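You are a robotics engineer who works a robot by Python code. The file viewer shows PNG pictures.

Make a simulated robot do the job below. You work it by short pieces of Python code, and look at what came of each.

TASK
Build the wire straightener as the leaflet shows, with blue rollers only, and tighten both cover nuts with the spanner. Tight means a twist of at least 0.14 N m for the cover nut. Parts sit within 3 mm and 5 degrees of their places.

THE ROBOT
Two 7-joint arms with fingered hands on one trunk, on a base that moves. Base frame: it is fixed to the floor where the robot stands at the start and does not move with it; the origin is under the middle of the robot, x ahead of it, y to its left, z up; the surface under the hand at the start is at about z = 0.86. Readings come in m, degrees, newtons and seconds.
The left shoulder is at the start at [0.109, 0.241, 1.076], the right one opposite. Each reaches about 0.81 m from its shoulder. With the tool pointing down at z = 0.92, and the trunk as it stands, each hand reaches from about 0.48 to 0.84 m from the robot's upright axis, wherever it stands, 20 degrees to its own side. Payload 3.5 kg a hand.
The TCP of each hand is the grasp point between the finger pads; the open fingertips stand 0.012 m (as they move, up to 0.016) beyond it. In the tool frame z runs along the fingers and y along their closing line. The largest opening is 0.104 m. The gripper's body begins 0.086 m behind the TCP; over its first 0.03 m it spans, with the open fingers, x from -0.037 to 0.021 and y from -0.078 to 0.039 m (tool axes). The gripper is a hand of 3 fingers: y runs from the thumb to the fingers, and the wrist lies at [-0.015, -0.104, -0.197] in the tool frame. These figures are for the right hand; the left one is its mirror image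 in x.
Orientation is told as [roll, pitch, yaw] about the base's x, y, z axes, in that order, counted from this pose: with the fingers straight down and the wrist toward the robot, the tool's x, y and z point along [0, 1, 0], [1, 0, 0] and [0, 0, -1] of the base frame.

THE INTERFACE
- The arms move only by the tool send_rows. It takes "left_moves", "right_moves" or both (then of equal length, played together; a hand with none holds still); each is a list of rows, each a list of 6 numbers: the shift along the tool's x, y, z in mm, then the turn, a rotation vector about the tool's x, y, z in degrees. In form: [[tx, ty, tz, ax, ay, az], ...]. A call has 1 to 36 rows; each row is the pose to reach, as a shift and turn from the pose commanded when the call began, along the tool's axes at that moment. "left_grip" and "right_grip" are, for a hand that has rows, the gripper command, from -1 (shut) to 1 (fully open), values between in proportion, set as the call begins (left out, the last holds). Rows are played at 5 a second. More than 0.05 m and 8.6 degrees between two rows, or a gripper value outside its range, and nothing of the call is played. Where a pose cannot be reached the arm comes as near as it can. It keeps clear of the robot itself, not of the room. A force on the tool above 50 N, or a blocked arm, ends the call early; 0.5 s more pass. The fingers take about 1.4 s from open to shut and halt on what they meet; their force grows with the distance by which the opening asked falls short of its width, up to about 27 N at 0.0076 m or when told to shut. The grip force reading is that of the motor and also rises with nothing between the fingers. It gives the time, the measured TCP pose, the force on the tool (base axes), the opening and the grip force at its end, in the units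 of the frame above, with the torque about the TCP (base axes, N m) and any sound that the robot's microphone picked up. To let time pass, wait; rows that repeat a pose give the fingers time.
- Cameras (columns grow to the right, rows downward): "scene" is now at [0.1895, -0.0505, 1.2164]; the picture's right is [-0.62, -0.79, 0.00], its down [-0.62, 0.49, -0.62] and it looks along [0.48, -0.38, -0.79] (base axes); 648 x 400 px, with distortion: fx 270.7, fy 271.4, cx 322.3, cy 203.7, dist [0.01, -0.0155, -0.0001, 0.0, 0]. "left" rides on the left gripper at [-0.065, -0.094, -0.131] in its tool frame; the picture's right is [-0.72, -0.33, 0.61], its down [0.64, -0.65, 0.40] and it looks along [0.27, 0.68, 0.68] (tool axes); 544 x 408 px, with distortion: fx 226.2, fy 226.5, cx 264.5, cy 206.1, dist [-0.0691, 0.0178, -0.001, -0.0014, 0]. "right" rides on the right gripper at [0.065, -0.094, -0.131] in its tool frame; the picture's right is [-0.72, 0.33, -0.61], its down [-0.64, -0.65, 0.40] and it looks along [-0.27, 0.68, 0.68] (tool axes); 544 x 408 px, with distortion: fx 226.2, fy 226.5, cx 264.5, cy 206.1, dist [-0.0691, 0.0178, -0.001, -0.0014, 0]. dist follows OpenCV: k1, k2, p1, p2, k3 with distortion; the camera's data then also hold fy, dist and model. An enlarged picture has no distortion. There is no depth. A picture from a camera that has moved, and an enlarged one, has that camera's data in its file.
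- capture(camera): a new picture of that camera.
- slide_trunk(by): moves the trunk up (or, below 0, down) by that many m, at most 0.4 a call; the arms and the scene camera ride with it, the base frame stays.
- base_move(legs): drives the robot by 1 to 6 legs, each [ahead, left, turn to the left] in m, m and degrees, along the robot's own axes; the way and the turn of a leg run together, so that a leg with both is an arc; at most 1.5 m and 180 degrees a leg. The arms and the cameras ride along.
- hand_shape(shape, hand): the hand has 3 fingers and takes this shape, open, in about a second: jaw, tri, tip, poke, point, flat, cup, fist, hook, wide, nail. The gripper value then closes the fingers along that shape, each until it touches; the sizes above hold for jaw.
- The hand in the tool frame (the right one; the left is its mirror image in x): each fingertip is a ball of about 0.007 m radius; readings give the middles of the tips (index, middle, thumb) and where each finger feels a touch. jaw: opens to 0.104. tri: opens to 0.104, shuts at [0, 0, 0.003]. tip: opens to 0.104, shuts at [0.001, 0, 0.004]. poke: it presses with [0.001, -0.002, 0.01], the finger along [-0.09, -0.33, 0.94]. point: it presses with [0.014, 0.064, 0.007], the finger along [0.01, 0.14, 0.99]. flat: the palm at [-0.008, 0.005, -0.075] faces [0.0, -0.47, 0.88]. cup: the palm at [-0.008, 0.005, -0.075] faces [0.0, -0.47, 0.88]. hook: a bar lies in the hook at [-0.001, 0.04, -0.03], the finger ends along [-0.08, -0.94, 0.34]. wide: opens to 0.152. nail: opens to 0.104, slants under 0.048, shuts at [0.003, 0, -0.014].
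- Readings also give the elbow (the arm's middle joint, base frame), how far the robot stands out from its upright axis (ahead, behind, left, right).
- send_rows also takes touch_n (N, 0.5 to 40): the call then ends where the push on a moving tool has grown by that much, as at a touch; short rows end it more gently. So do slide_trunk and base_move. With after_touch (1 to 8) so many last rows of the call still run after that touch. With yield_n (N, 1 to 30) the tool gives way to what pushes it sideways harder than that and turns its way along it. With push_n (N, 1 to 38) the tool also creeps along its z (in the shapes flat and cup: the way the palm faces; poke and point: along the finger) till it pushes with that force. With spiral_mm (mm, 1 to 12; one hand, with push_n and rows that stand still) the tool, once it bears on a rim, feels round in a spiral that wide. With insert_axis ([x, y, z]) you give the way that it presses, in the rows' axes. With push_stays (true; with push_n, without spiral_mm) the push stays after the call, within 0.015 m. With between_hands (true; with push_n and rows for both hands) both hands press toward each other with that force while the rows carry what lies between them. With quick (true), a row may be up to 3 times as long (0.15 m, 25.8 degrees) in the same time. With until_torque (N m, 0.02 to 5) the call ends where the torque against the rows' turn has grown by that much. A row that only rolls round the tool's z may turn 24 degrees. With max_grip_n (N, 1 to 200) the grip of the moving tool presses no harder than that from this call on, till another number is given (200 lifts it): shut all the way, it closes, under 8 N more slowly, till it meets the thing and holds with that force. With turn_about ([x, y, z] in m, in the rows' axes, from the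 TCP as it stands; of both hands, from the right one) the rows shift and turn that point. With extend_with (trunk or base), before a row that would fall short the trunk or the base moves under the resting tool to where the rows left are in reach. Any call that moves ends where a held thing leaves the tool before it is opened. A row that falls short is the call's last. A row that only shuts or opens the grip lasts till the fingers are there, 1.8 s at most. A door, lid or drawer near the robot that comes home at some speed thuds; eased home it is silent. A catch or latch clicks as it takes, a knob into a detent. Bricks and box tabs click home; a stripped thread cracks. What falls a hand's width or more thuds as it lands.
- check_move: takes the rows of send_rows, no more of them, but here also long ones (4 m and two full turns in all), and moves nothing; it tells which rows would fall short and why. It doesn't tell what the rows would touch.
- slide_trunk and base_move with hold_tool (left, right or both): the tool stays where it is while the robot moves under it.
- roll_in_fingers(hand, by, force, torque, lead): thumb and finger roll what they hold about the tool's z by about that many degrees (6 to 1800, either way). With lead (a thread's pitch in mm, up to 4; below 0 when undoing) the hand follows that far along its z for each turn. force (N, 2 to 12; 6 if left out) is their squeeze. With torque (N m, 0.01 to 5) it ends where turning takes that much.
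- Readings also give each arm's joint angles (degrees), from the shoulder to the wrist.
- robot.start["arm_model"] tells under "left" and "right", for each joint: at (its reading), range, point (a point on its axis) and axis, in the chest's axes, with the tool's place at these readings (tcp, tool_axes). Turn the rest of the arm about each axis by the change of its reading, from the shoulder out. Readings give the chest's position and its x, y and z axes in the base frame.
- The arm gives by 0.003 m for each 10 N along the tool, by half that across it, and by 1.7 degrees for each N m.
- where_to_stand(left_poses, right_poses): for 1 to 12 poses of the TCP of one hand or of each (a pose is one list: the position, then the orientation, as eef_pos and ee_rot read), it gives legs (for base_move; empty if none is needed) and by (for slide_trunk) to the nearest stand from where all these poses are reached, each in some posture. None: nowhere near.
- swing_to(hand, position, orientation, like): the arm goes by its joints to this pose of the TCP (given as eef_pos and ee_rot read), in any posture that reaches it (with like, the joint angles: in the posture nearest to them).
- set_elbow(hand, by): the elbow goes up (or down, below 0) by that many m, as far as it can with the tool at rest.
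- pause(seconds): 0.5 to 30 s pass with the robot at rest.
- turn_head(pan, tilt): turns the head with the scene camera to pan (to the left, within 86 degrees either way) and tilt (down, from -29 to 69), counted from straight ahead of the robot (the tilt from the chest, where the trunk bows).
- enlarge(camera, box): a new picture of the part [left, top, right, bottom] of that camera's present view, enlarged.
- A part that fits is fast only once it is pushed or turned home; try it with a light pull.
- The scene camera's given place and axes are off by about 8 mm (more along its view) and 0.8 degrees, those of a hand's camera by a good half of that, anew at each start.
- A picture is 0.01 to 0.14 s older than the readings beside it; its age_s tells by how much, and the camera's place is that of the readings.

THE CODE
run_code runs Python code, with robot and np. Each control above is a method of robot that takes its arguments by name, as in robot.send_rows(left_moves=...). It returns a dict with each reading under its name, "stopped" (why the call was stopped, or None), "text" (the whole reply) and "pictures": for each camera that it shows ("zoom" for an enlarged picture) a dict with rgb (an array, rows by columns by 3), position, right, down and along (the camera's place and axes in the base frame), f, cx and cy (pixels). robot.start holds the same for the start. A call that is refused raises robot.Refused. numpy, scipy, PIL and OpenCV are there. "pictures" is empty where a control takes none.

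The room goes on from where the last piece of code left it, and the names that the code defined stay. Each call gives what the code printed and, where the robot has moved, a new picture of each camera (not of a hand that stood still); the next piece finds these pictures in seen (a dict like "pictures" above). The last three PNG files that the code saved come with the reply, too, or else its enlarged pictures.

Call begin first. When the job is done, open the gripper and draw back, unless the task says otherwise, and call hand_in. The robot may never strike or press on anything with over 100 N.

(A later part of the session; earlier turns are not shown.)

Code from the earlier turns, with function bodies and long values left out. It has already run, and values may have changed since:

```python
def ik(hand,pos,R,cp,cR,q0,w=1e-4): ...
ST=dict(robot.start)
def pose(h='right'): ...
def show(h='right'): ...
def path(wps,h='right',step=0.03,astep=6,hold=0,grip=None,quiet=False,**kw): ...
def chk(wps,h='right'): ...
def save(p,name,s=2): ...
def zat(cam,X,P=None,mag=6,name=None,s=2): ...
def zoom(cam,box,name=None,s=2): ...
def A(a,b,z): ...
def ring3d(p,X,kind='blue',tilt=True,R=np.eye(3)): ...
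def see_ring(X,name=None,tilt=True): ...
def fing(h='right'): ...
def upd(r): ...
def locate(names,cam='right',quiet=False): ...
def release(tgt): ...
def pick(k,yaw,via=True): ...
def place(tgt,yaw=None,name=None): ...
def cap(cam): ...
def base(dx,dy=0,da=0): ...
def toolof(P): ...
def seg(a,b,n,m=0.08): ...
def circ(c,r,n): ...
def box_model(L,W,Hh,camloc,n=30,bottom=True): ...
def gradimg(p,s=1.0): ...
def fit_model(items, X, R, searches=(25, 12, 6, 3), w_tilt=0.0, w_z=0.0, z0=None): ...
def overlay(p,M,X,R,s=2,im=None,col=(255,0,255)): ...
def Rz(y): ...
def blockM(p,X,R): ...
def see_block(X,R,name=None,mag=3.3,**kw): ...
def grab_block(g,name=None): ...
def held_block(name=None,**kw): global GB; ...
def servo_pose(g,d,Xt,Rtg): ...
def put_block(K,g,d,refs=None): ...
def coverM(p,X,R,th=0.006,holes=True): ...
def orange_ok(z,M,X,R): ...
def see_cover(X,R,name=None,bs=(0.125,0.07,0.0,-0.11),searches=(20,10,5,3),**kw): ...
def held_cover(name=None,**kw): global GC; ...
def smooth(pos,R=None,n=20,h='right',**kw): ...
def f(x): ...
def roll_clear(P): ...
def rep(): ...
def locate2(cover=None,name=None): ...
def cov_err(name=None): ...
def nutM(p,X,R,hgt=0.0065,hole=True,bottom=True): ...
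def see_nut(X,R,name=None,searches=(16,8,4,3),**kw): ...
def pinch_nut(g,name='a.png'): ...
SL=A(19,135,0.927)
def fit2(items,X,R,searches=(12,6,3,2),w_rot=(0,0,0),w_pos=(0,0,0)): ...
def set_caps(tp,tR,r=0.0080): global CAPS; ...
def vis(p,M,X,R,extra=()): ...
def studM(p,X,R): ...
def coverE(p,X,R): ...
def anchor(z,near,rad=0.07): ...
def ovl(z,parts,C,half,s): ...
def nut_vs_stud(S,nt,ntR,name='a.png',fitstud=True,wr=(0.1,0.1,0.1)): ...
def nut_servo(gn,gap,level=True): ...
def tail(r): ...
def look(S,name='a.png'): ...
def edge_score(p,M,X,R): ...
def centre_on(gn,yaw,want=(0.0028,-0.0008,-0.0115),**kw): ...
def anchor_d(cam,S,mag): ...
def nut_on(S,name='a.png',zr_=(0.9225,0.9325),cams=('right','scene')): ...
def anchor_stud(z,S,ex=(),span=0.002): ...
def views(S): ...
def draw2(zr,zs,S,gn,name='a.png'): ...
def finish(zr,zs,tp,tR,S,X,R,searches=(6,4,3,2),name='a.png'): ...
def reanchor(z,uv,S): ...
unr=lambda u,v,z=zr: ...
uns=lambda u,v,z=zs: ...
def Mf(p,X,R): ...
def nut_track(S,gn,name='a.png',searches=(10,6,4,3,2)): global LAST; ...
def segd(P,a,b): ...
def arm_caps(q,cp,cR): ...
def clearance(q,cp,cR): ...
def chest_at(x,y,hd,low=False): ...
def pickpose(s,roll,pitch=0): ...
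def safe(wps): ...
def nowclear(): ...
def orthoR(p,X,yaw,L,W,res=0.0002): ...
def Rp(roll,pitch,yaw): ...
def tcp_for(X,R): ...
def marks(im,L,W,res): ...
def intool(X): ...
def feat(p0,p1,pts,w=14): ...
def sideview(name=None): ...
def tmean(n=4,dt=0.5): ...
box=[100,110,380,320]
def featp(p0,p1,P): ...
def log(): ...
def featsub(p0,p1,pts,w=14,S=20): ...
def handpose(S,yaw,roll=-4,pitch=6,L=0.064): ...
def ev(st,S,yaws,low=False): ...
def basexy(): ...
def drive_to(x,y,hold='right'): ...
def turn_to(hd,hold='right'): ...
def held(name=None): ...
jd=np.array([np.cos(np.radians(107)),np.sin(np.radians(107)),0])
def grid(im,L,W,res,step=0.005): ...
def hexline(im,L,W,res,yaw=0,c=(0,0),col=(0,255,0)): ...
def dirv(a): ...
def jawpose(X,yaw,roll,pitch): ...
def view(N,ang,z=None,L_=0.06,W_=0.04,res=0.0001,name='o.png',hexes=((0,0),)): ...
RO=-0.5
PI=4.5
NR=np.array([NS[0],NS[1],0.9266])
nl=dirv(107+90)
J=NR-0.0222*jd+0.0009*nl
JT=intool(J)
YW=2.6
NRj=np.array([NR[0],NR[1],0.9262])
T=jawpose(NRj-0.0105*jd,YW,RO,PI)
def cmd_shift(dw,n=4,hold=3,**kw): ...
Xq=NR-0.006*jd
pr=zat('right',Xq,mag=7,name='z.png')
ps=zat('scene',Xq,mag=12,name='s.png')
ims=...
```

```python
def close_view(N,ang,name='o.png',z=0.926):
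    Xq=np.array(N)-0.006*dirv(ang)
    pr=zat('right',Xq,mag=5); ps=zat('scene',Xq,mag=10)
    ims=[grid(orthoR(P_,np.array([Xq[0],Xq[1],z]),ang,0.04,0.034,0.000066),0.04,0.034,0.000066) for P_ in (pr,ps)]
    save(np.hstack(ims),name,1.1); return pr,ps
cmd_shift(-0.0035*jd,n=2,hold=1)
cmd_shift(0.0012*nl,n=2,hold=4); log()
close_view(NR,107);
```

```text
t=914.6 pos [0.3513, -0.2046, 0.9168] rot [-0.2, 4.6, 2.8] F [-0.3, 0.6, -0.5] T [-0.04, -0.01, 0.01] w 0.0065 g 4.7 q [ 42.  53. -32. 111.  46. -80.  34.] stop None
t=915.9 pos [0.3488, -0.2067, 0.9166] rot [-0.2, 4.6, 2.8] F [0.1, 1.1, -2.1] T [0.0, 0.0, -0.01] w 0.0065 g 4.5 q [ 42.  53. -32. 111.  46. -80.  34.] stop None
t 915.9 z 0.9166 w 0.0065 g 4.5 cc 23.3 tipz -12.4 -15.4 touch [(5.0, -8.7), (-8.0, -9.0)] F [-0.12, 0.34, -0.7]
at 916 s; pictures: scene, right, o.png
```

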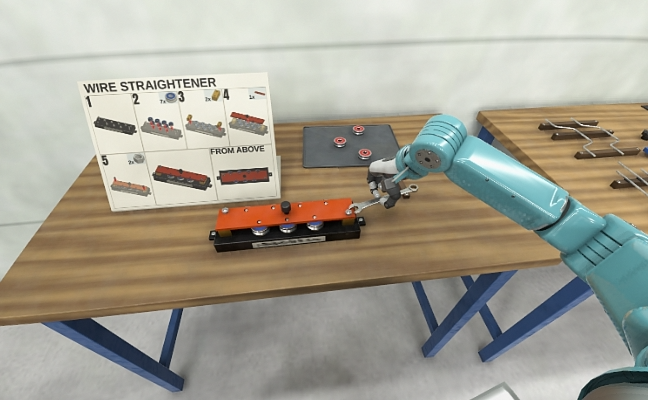

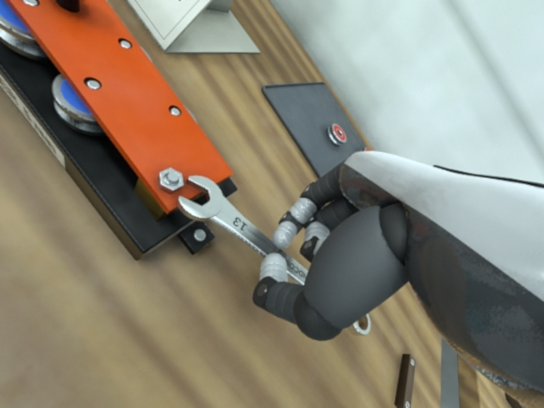

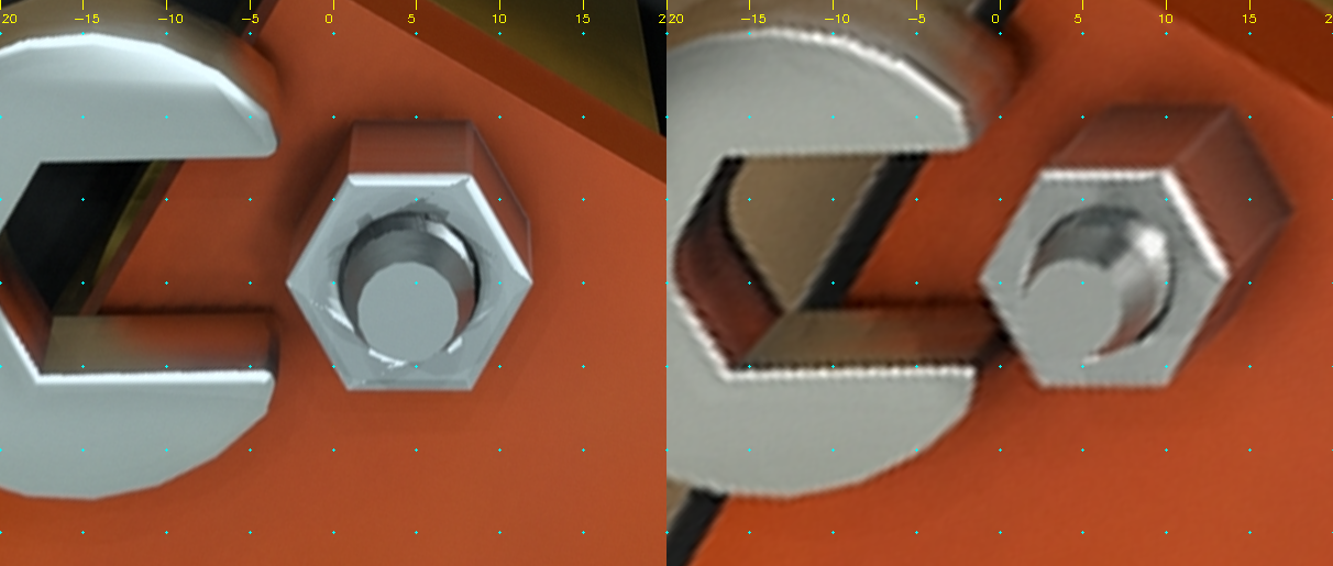

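```python
cmd_shift(0.010*jd,n=12,hold=3,touch_n=3.5)
upd(robot.pause(seconds=1)); log(); held()
close_view(NR,107);
```

```text
t=918.6 pos [0.3481, -0.2002, 0.9162] rot [-0.1, 4.6, 2.8] F [-0.2, -0.2, 0.4] T [0.03, -0.02, 0.03] w 0.0065 g 9.0 q [ 42.  52. -33. 112.  45. -81.  35.] stop stopped in row 11 (right hand): the force on the tool changed by as much as was asked; the commanded pose now lies on the row's line, as far along as the tool got
t 919.6 z 0.9164 w 0.0065 g 8.8 cc 23.4 tipz -12.4 -14.4 touch [(4.6, -10.0), (-7.9, -8.7)] F [-0.15, 0.21, -0.82]
in hand [(9.0, 0.2, 0.78), (8.1, -1.2, 0.96), (7.4, -0.8, 0.97), (4.4, 1.0, 0.91)] w 0.0065 g 8.8
at 920 s; pictures: scene, right, o.png
```

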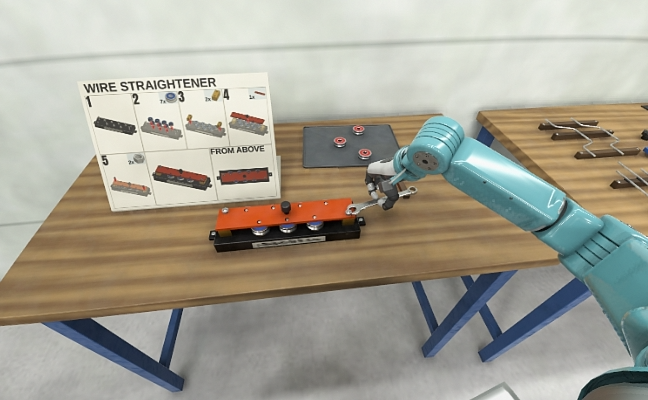

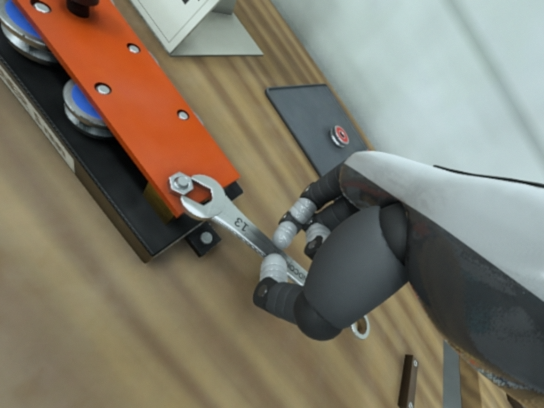

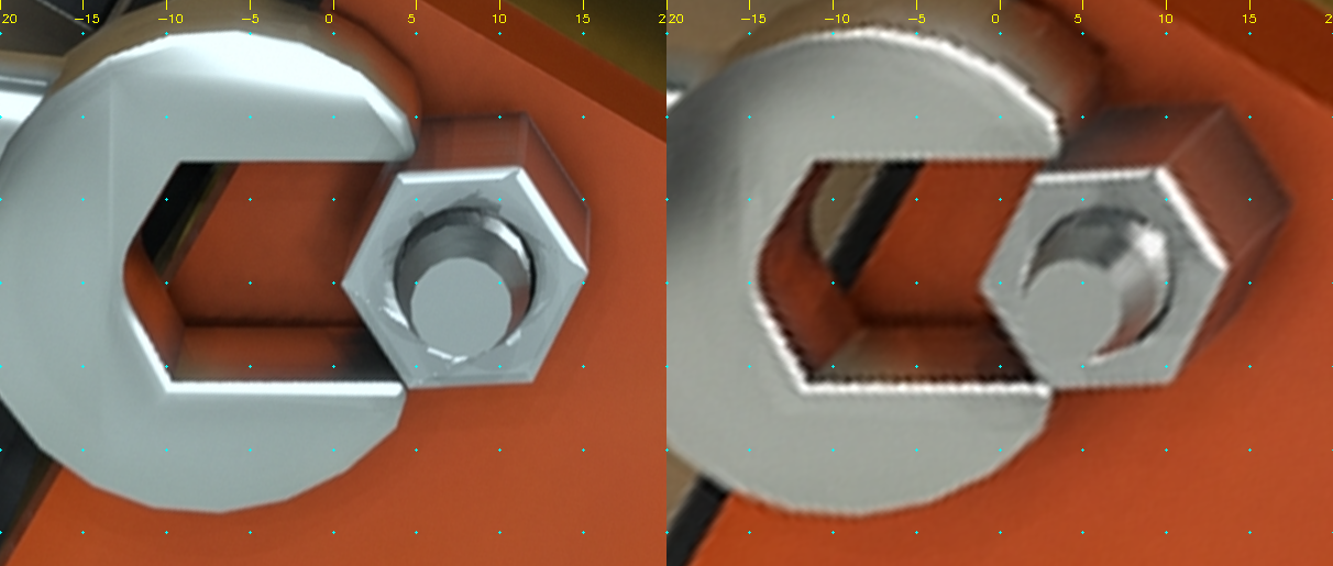

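```python
def cmd_arc(C,ang,dw=(0,0,0),n=4,hold=3,quiet=False,**kw):
    p,R=pose(); rows=[]
    for k in range(1,n+1):
        s=k/n; Q=Rz(ang*s); pk=np.array(C)+Q@(p-np.array(C))+np.array(dw)*s
        rows.append([float(x) for x in np.r_[R.T@(pk-p)*1e3,R.T@np.array([0,0,ang*s])]])
    rows+=[rows[-1]]*hold
    r=upd(robot.send_rows(right_moves=rows,**kw))
    if not quiet: show()
    return r
cmd_arc(NR-0.003*jd,2.5,dw=-0.0016*nl+0.0007*jd,n=5,hold=4); log()
close_view(NR,107);
```

```text
t=921.5 pos [0.3516, -0.1989, 0.9166] rot [-0.1, 4.7, 5.2] F [-1.0, -0.5, -0.8] T [0.04, 0.02, 0.06] w 0.0065 g 9.0 q [ 43.  52. -33. 110.  46. -80.  32.] stop None
t 921.5 z 0.9166 w 0.0065 g 9.0 cc 23.4 tipz -12.4 -14.4 touch [(5.9, -9.1), (-8.0, -8.4)] F [-0.77, 0.07, -0.56]
at 922 s; pictures: scene, right, o.png
```

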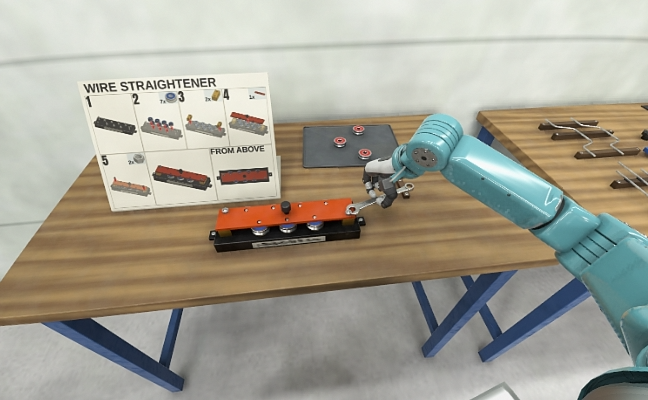

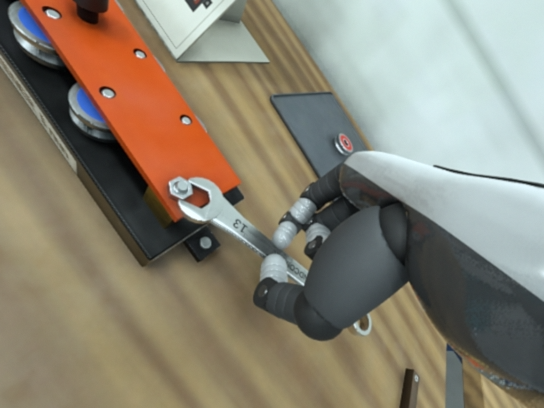

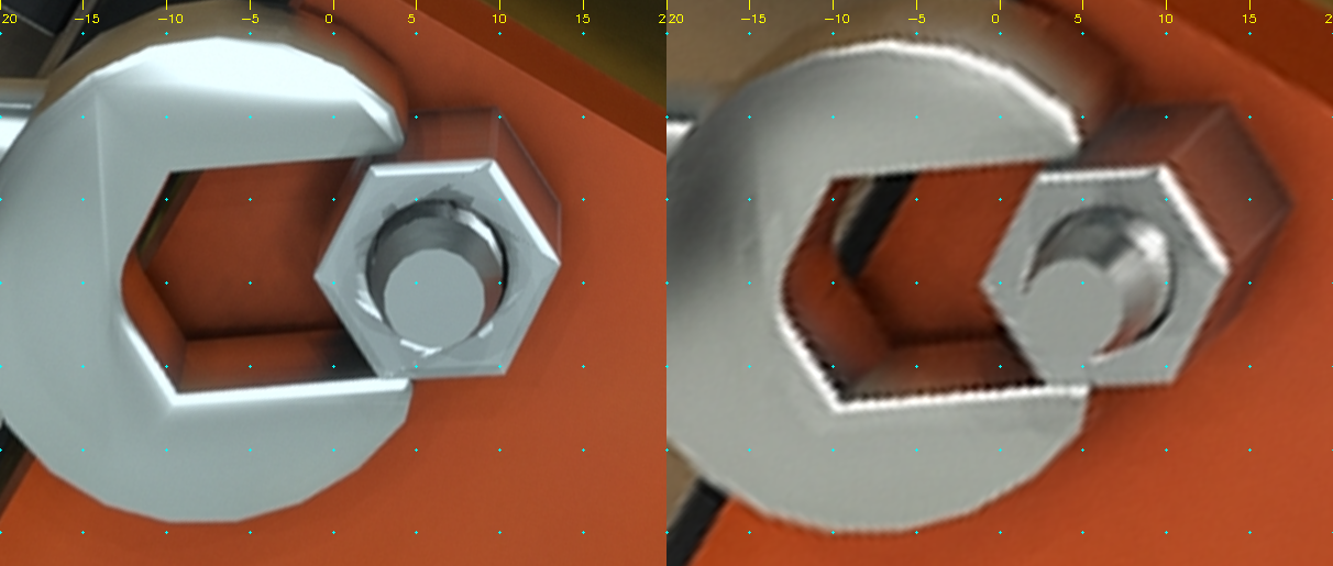

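```python
cmd_shift(0.0125*dirv(110)+0.0006*nl,n=12,hold=3,touch_n=3.5)
upd(robot.pause(seconds=1)); log(); held()
close_view(NR+0.004*jd,107);
```

```text
t=924.7 pos [0.3471, -0.1888, 0.9166] rot [-0.2, 4.7, 5.2] F [0.1, -1.1, -0.4] T [0.01, -0.01, 0.02] w 0.0065 g 8.6 q [ 43.  51. -34. 112.  45. -81.  34.] stop None
t 925.7 z 0.9166 w 0.0065 g 8.8 cc 23.4 tipz -12.4 -14.4 touch [(4.6, -9.1), (-8.3, -7.8)] F [0.15, -1.81, -0.41]
in hand [(2.8, 0.4, 0.79), (-15.6, -10.0, 0.51), (6.5, 3.7, 0.53), (3.1, 2.2, 0.94)] w 0.0065 g 8.8
at 926 s; pictures: scene, right, o.png
```

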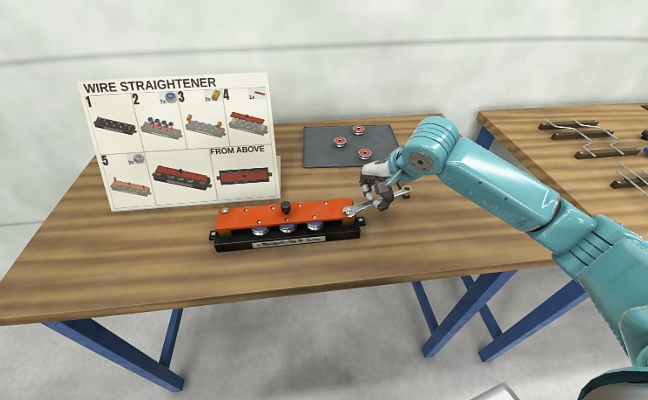

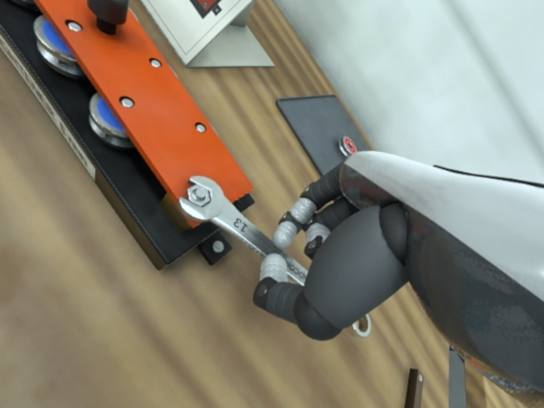

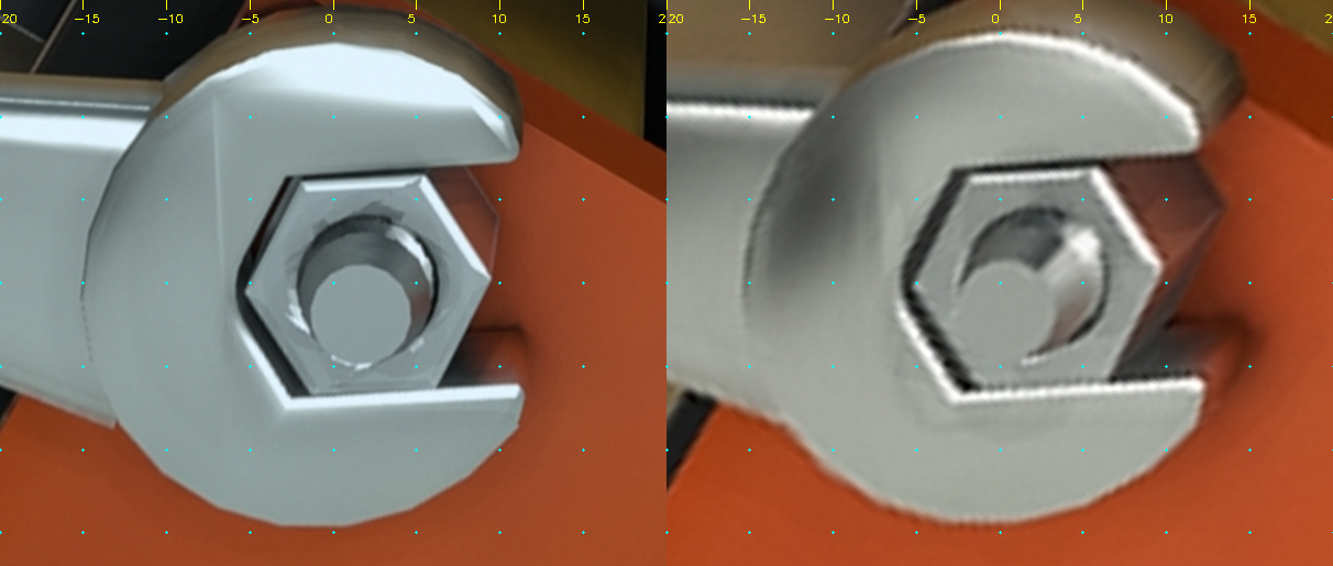

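```python
def tq(N,n=4,dt=0.5):
    F=[];Q=[]
    for i in range(n):
        r=upd(robot.pause(seconds=dt)); F.append(r['right_mean force']); Q.append(r['right_wrist_torque'])
    p,R=pose(); F=np.mean(F,0); Q=np.mean(Q,0); rr=p-np.array(N); rr[2]=0
    t=np.cross(rr,F)[2]+Q[2]; ax=F@rr/np.linalg.norm(rr)
    tt=r.get('right_touch'); tt=[None if x is None else round(x[2]*1e3,1) for x in (tt[0],tt[2])] if tt else None
    print('yaw %.1f  twist %.3f (force part %.3f, wrist %.3f)  axial %.1f Fz %.1f  w %.4f g %.1f touch z %s'%(r['right_ee_rot'][2],t,t-Q[2],Q[2],ax,F[2],r['right_width'],r['right_gripper_force'],tt))
    return t,ax
tq(NR)
for i in range(4):
    cmd_arc(NR,-4,n=4,hold=0,quiet=True)
    t,ax=tq(NR)
    if t>0.10: break
close_view(NR+0.004*jd,107);
```

```text
yaw 5.2  twist 0.010 (force part -0.030, wrist 0.040)  axial 2.0 Fz -0.7  w 0.0065 g 8.8 touch z [-10.0, -8.3]
yaw 1.1  twist 0.043 (force part -0.012, wrist 0.055)  axial 3.8 Fz -0.5  w 0.0065 g 9.2 touch z [-9.8, -7.6]
yaw -2.9  twist 0.033 (force part 0.003, wrist 0.030)  axial 1.8 Fz -0.4  w 0.0065 g 9.2 touch z [-9.8, -7.5]
yaw -6.8  twist 0.117 (force part 0.085, wrist 0.033)  axial 1.3 Fz -0.3  w 0.0065 g 9.1 touch z [-10.5, -7.9]
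at 937 s; pictures: scene, right, o.png
```

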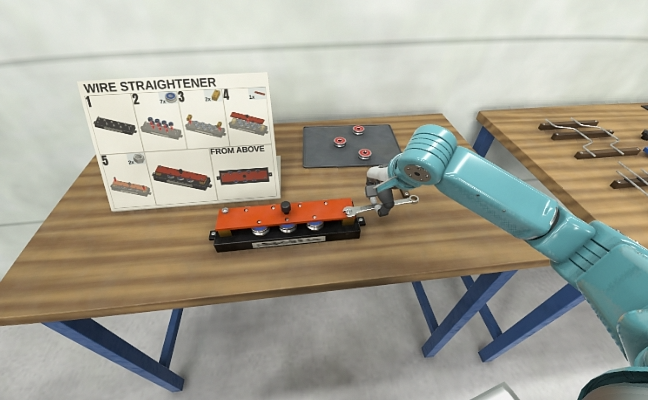

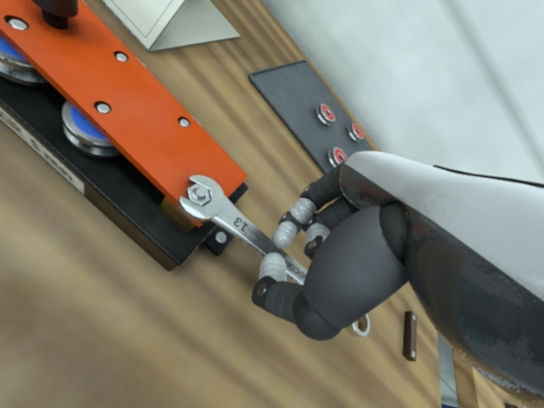

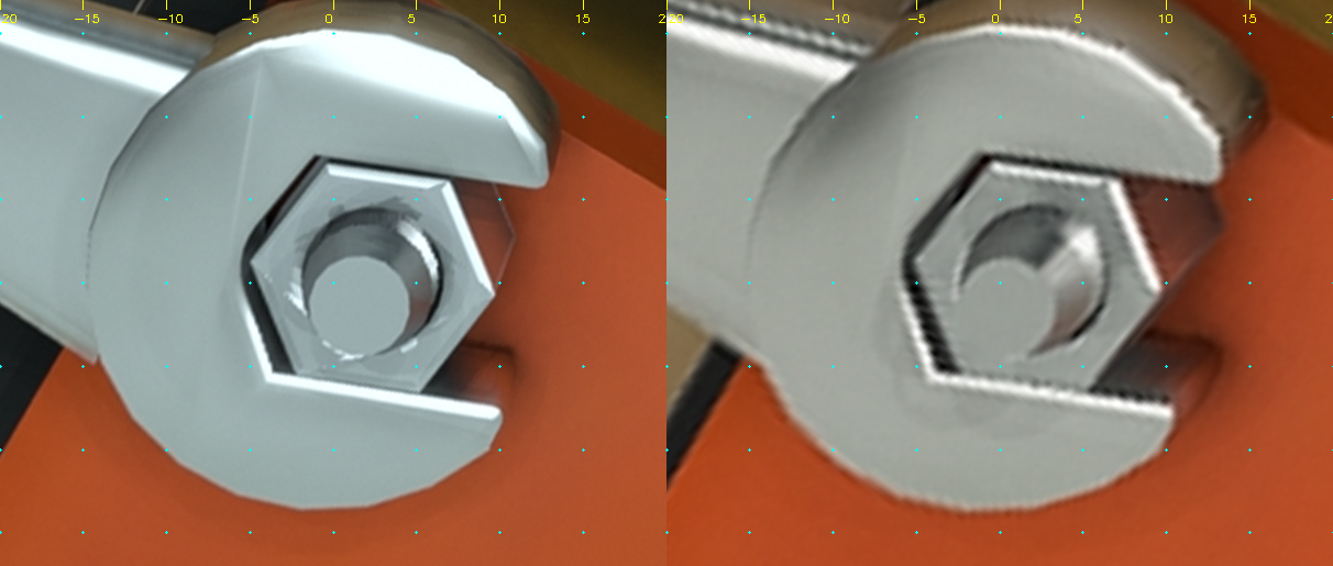

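```python
for i in range(5):
    cmd_arc(NR,-2,n=3,hold=0,quiet=True)
    t,ax=tq(NR)
    if t>0.2 or ST['right_gripper_force']<4 or ST['right_width']<0.005: break
held()
close_view(NR+0.004*jd,107);
```

```text
yaw -8.6  twist 0.118 (force part 0.101, wrist 0.018)  axial 2.3 Fz -0.4  w 0.0065 g 9.0 touch z [-9.2, -8.5]
yaw -10.6  twist 0.030 (force part 0.055, wrist -0.025)  axial 3.0 Fz -0.9  w 0.0066 g 9.0 touch z [-10.4, -7.4]
yaw -12.6  twist 0.096 (force part 0.104, wrist -0.007)  axial 0.5 Fz -0.7  w 0.0068 g 4.8 touch z [-9.7, -7.8]
yaw -14.7  twist 0.094 (force part 0.089, wrist 0.005)  axial 0.6 Fz -0.6  w 0.0068 g 4.6 touch z [-9.7, -8.8]
yaw -16.7  twist 0.148 (force part 0.156, wrist -0.007)  axial 0.2 Fz -0.9  w 0.0068 g 4.9 touch z [-9.8, -8.7]
in hand [(3.4, -0.3, 0.78), (7.0, 1.9, 0.55), (8.2, 0.1, 0.52), (3.5, 1.2, 0.9)] w 0.0068 g 4.9
at 952 s; pictures: scene, right, o.png
```

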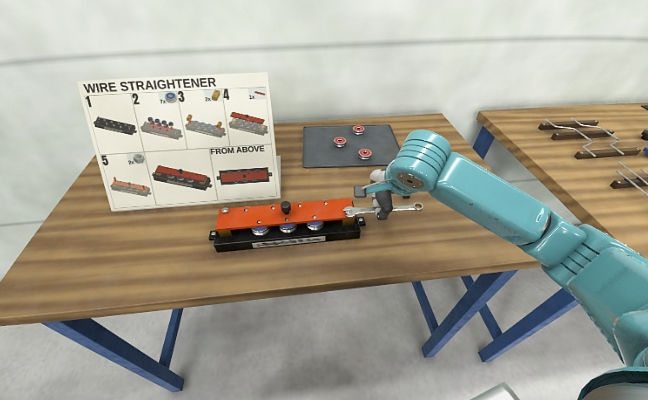

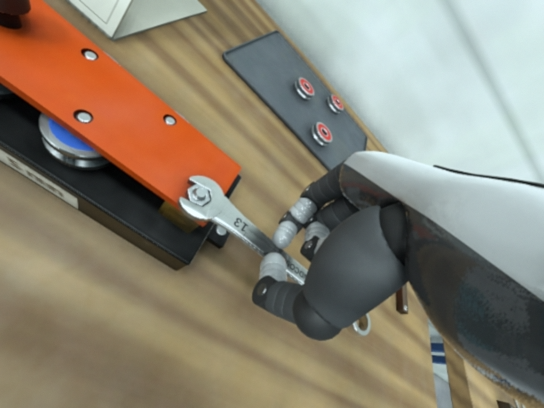

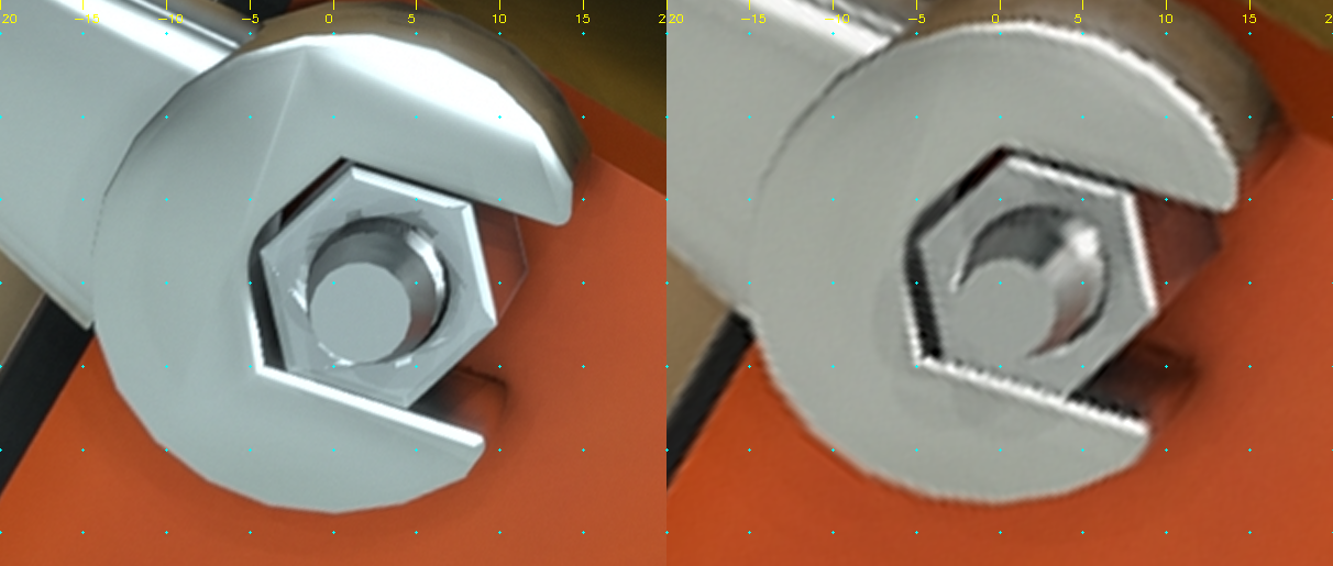

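```python
for i in range(6):
    cmd_arc(NR,-2,n=3,hold=0,quiet=True)
    t,ax=tq(NR)
    if t>0.205 or ST['right_gripper_force']<3.5 or ST['right_width']<0.005: break
tq(NR,n=8)
held()
close_view(NR+0.004*jd,107);
```

```text
yaw -18.7  twist 0.176 (force part 0.171, wrist 0.005)  axial 0.3 Fz -0.5  w 0.0072 g 5.3 touch z [-11.2, -7.9]
yaw -20.9  twist 0.190 (force part 0.200, wrist -0.010)  axial -0.4 Fz -0.8  w 0.0073 g 5.0 touch z [-10.5, -8.2]
yaw -23.0  twist 0.159 (force part 0.181, wrist -0.022)  axial -0.2 Fz -0.9  w 0.0073 g 4.8 touch z [-11.0, -8.9]
yaw -24.6  twist 0.176 (force part 0.181, wrist -0.005)  axial -0.1 Fz -0.8  w 0.0073 g 4.9 touch z [-11.2, -8.0]
yaw -26.7  twist 0.208 (force part 0.218, wrist -0.010)  axial -0.2 Fz -0.8  w 0.0073 g 5.0 touch z [-10.7, -8.5]
yaw -26.7  twist 0.164 (force part 0.194, wrist -0.030)  axial -0.5 Fz -0.7  w 0.0074 g 4.7 touch z [-10.3, -7.7]
in hand [(4.9, 1.0, 0.78), (7.7, 2.1, 0.57), (9.0, -0.0, 0.52), (4.5, 1.1, 0.89)] w 0.0074 g 4.7
at 971 s; pictures: scene, right, o.png
```

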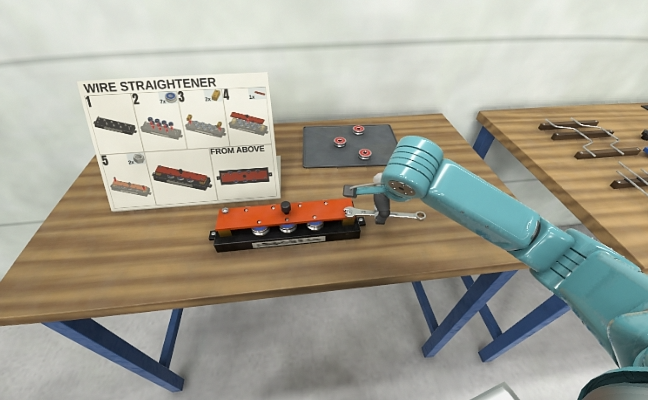

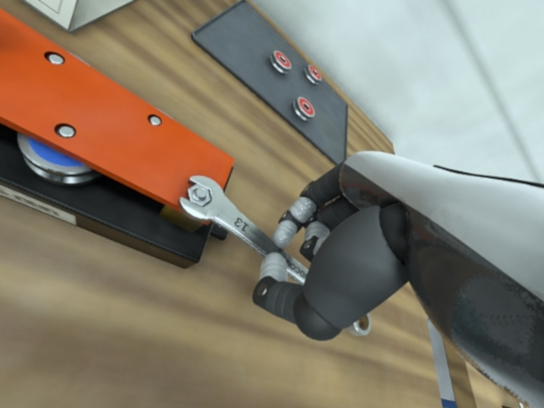

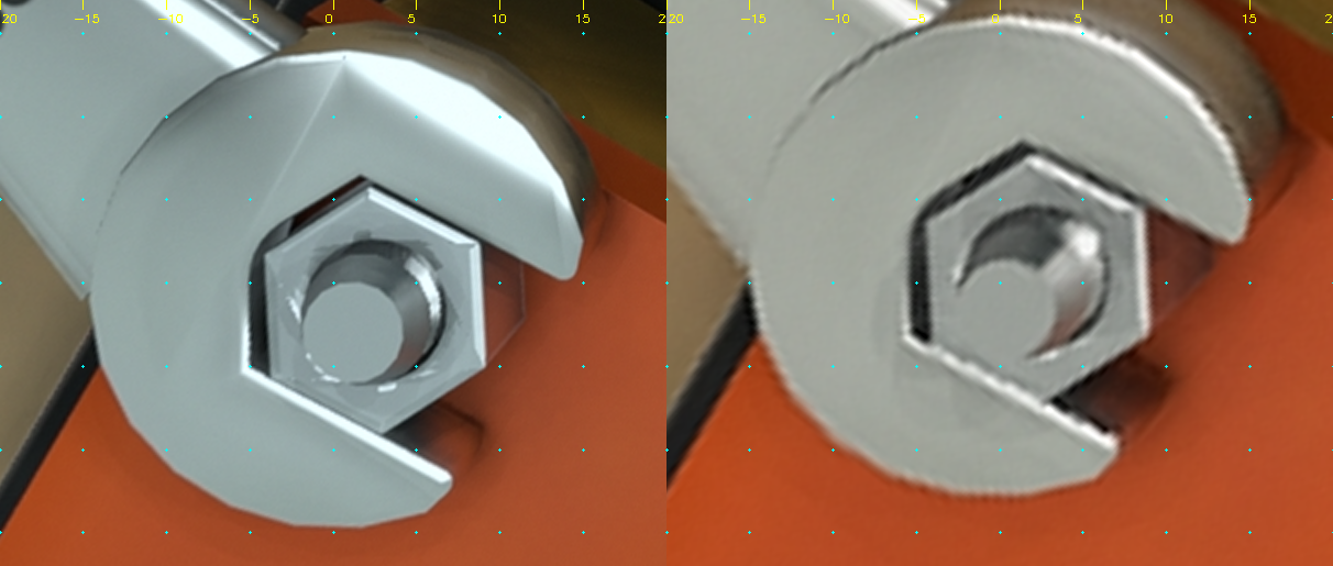

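```python
for i in range(4):
    cmd_arc(NR,-2,n=3,hold=0,quiet=True)
    t,ax=tq(NR,n=5)
    print('   ',[l for l in ST['text'].split('\n') if 'sound' in l or 'heard' in l or 'crack' in l])
    if t>0.225 or ST['right_gripper_force']<3.5 or ST['right_width']<0.005: break
held()
close_view(NR+0.004*jd,107);
```

```text
yaw -28.8  twist 0.158 (force part 0.188, wrist -0.030)  axial -1.0 Fz -0.7  w 0.0077 g 5.4 touch z [-11.7, -7.8]
    []
yaw -30.7  twist 0.152 (force part 0.184, wrist -0.032)  axial -0.4 Fz -0.7  w 0.0077 g 5.3 touch z [-11.3, -8.0]
    []
yaw -32.6  twist 0.218 (force part 0.234, wrist -0.016)  axial -1.6 Fz -0.8  w 0.0072 g 5.1 touch z [-10.4, -8.0]
    []
yaw -34.7  twist 0.218 (force part 0.230, wrist -0.012)  axial -1.3 Fz -0.7  w 0.0072 g 4.8 touch z [-10.2, -8.0]
    []
in hand [(4.1, 0.0, 0.77), (7.1, 1.1, 0.59), (8.6, -0.4, 0.5), (4.1, 1.1, 0.93)] w 0.0072 g 4.8
at 984 s; pictures: scene, right, o.png
```

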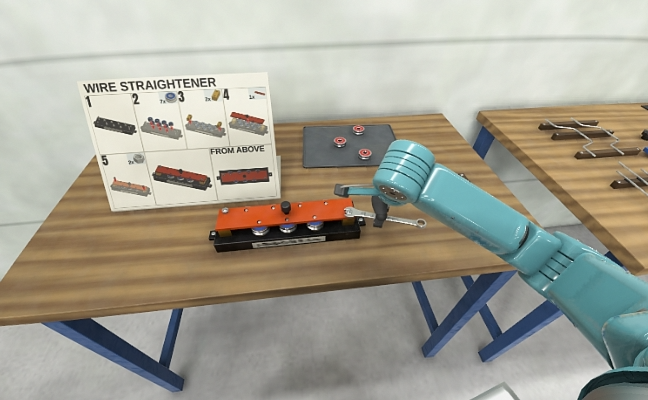

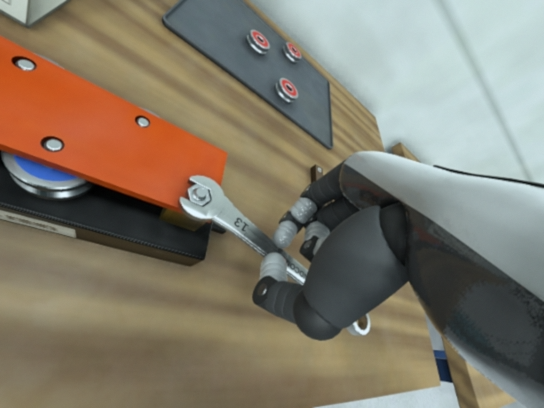

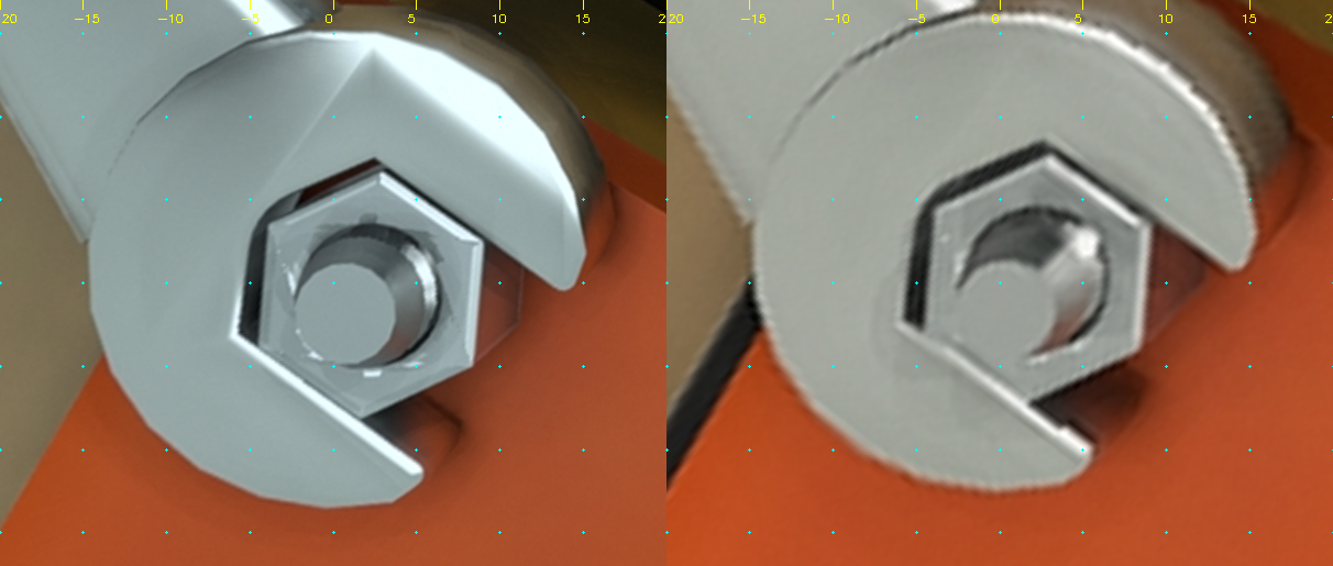

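```python
for i in range(4):
    cmd_arc(NR,1.5,n=2,hold=0,quiet=True)
    t,ax=tq(NR,n=3)
    if t<0.04: break
close_view(NR+0.004*jd,107);
```

```text
yaw -33.3  twist 0.120 (force part 0.137, wrist -0.017)  axial -0.1 Fz -0.6  w 0.0072 g 4.5 touch z [-10.3, -8.2]
yaw -31.6  twist 0.017 (force part 0.033, wrist -0.017)  axial 0.5 Fz -0.7  w 0.0071 g 4.9 touch z [-9.6, -8.1]
at 988 s; pictures: scene, right, o.png
```

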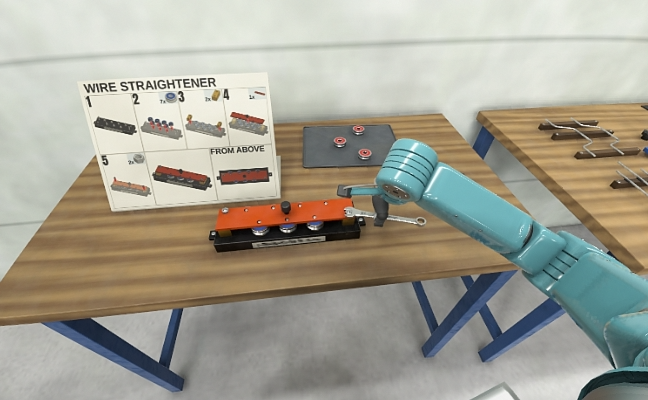

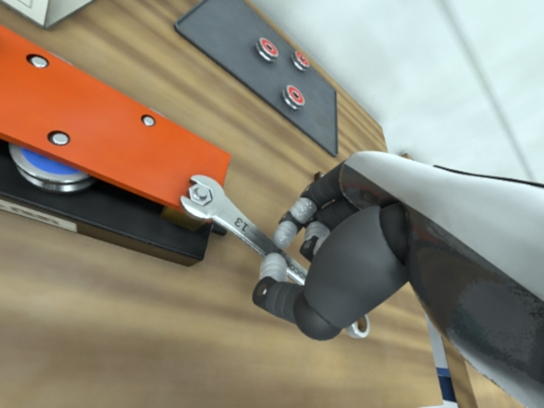

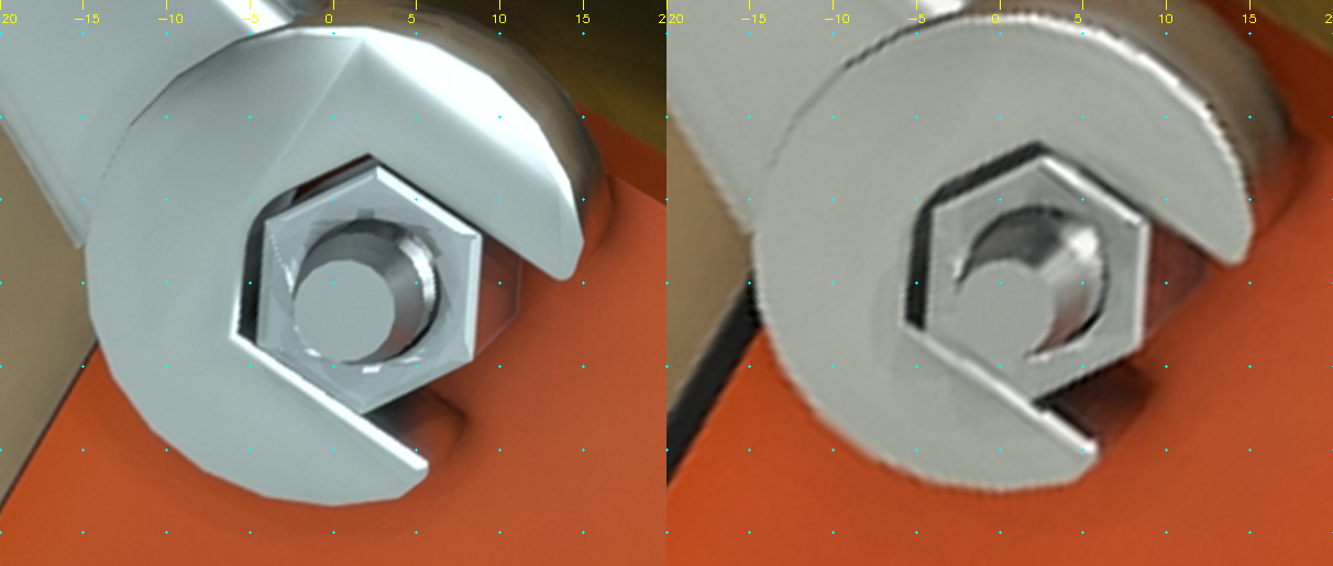

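```python
JTs=intool(NRj); print('seated nut centre in tool',np.round(JTs*1e3,1),'yaw',ST['right_ee_rot'])
cmd_shift(-0.019*dirv(72.8)+np.array([0,0,0.0005]),n=14,hold=2,touch_n=4); log()
close_view(NR,107)
held()
```

```text
seated nut centre in tool [66.2 -2.8 -9.7] yaw [-0.1, 4.3, -31.6]
t=991.7 pos [0.301, -0.1962, 0.9171] rot [-0.2, 4.3, -31.6] F [0.6, 0.2, -1.0] T [0.0, -0.01, 0.0] w 0.0062 g 4.8 q [  38.   47.  -32.  124.   27. -106.   71.] stop None
t 991.7 z 0.9171 w 0.0062 g 4.8 cc 22.6 tipz -12.8 -14.6 touch [(5.8, -9.8), (-8.3, -8.0)] F [0.33, 0.43, -0.85]
in hand [(4.2, 6.6, 0.93), (2.9, 6.2, 0.95), (4.3, 3.0, 0.88), (2.0, 4.3, 0.95)] w 0.0062 g 4.8
at 992 s; pictures: scene, right, o.png
```

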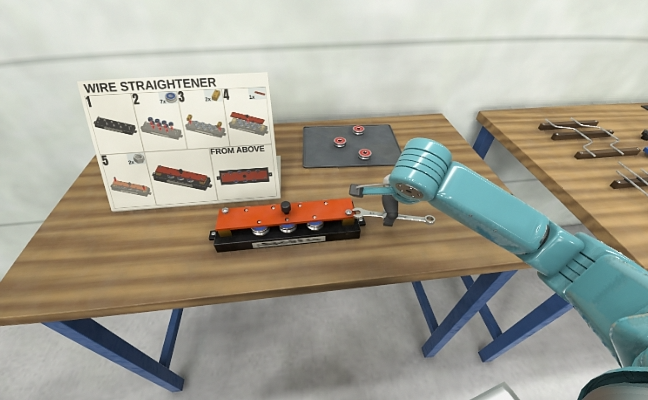

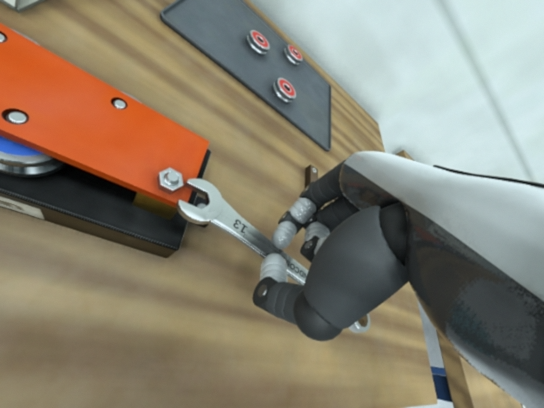

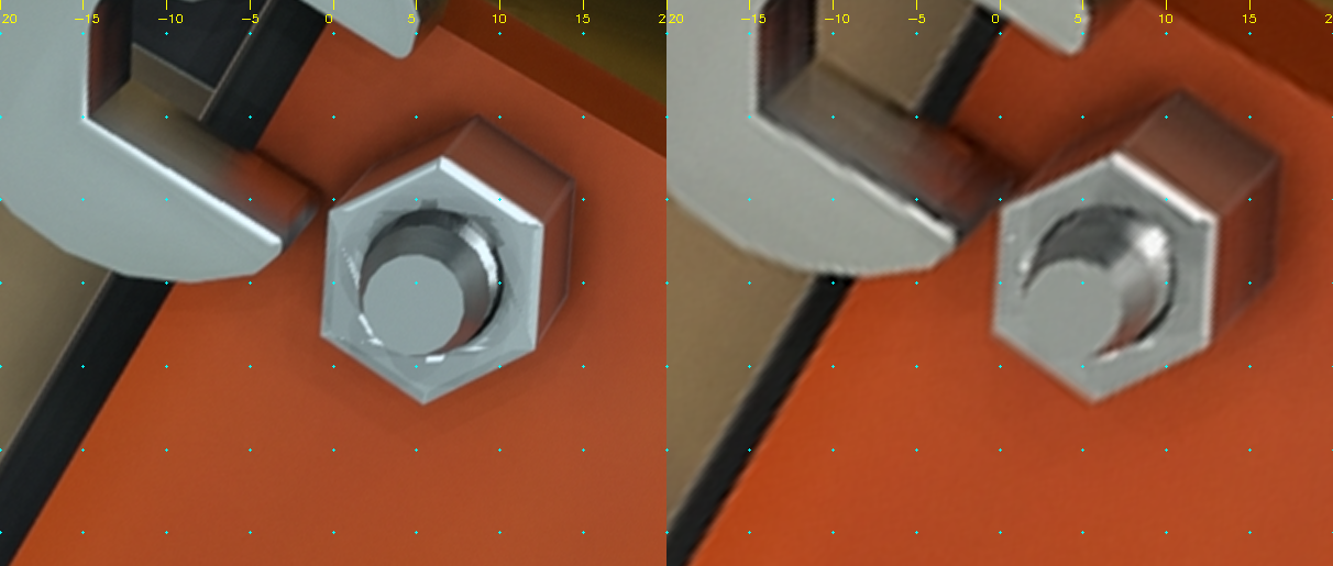

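```python
cmd_shift(np.array([0,0,0.012])-0.004*dirv(72.8),n=5,hold=0); log(); held()
q0=np.array(ST['right_joint angles'])
Pm=A(-85,-10,0.93); Rm=Rp(-3,4.5,-45)
W=[(A(-85,-150,0.93),Rp(-2,4.5,-38)),(Pm,Rm)]
chk(W); safe(W)
for st in [(-0.165,0.1,0),(-0.13,0.25,0),(-0.1,0.35,0),(-0.1,0.35,-12),(-0.08,0.38,-15),(-0.05,0.4,-15)]:
    cp,cR=chest_at(*st); q,e,mm=ik('right',Pm,Rm,cp,cR,q0); print(st,np.round(e,4),round(mm),np.round(q), ev(st,SL,[-58,-75,-95,-105])[0])
```

```text
t=993.2 pos [0.2993, -0.2001, 0.9289] rot [-0.2, 4.3, -31.6] F [0.4, 0.3, -0.3] T [0.0, -0.02, -0.01] w 0.0062 g 4.3 q [  39.   47.  -31.  125.   29. -108.   70.] stop None
t 993.2 z 0.9289 w 0.0062 g 4.3 cc 22.2 tipz -12.8 -14.3 touch [(6.5, -9.1), (-7.5, -7.8)] F [0.33, 0.43, -0.85]
in hand [(1.7, 9.5, 0.88), (1.1, 9.0, 0.94), (0.7, 7.9, 0.97), (0.7, 5.5, 0.92)] w 0.0062 g 4.3
every row is in reach
right fingertips at the last pose, as now bent (base frame): [[0.316, 0.009, 0.942], [0.304, 0.009, 0.985], [0.3, 0.024, 0.946]]
leaflet clearance 159 fing
(-0.165, 0.1, 0) 0.0 20 [ 106.   14. -111.  104.   72.  -95.  134.] ['-58:14/99', '-75:4/118', '-95:X/142', '-105:X/154']
(-0.13, 0.25, 0) 0.0 18 [ 103.   46. -110.  126.   59.  -97.  126.] ['-58:21/99', '-75:19/118', '-95:14/137', '-105:8/134']
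(-0.1, 0.35, 0) 0.0 10 [  75.   70.  -79.  134.   47. -101.  105.] ['-58:18/99', '-75:18/118', '-95:12/137', '-105:6/134']
(-0.1, 0.35, -12) 0.0 10 [  72.   49.  -72.  122.   42. -105.   95.] ['-58:22/99', '-75:20/118', '-95:18/137', '-105:16/134']
(-0.08, 0.38, -15) 0.0 13 [  71.   52.  -71.  123.   42. -102.   91.] ['-58:23/99', '-75:21/118', '-95:19/137', '-105:16/134']
(-0.05, 0.4, -15) 0.0 12 [  62.   57.  -62.  129.   41. -103.   88.] ['-58:14/99', '-75:20/118', '-95:18/137', '-105:11/134']
at 993 s; pictures: scene, right, 1854_zoom.png
```

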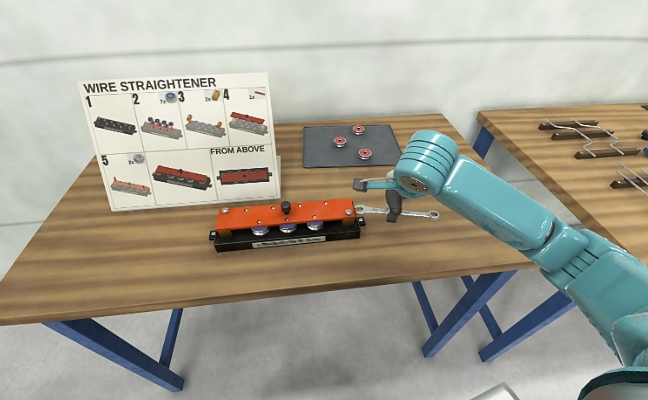

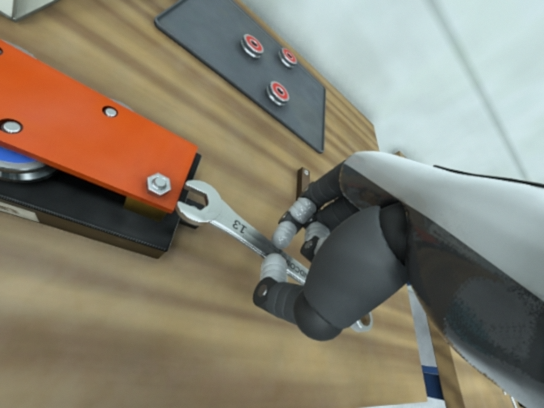

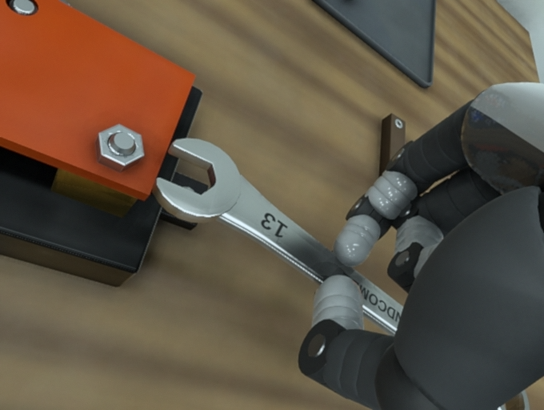

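```python
REF=zoom('right',box,None); PT=[(163,181),(215,164),(206,194),(275,223)]
upd(robot.pause(seconds=4)); log(); pd=held()
m=featsub(REF,pd,PT)
if max(abs(x[1]) for x in m)<3:
    path(W[:1],step=0.006,astep=1.5); held()
    path(W[1:],step=0.008,astep=1.5); log(); held('z.png')
```

```text
t 997.2 z 0.9288 w 0.0058 g 4.7 cc 22.3 tipz -12.8 -15.1 touch [(4.4, -9.6), (-8.6, -8.3)] F [0.18, 0.01, -0.69]
in hand [(1.1, -3.7, 0.98), (1.3, -3.1, 0.99), (1.0, -2.8, 0.98), (0.1, -1.5, 0.95)] w 0.0058 g 4.7
at 997 s; pictures: scene, 1857_zoom.png, 1859_zoom.png
```

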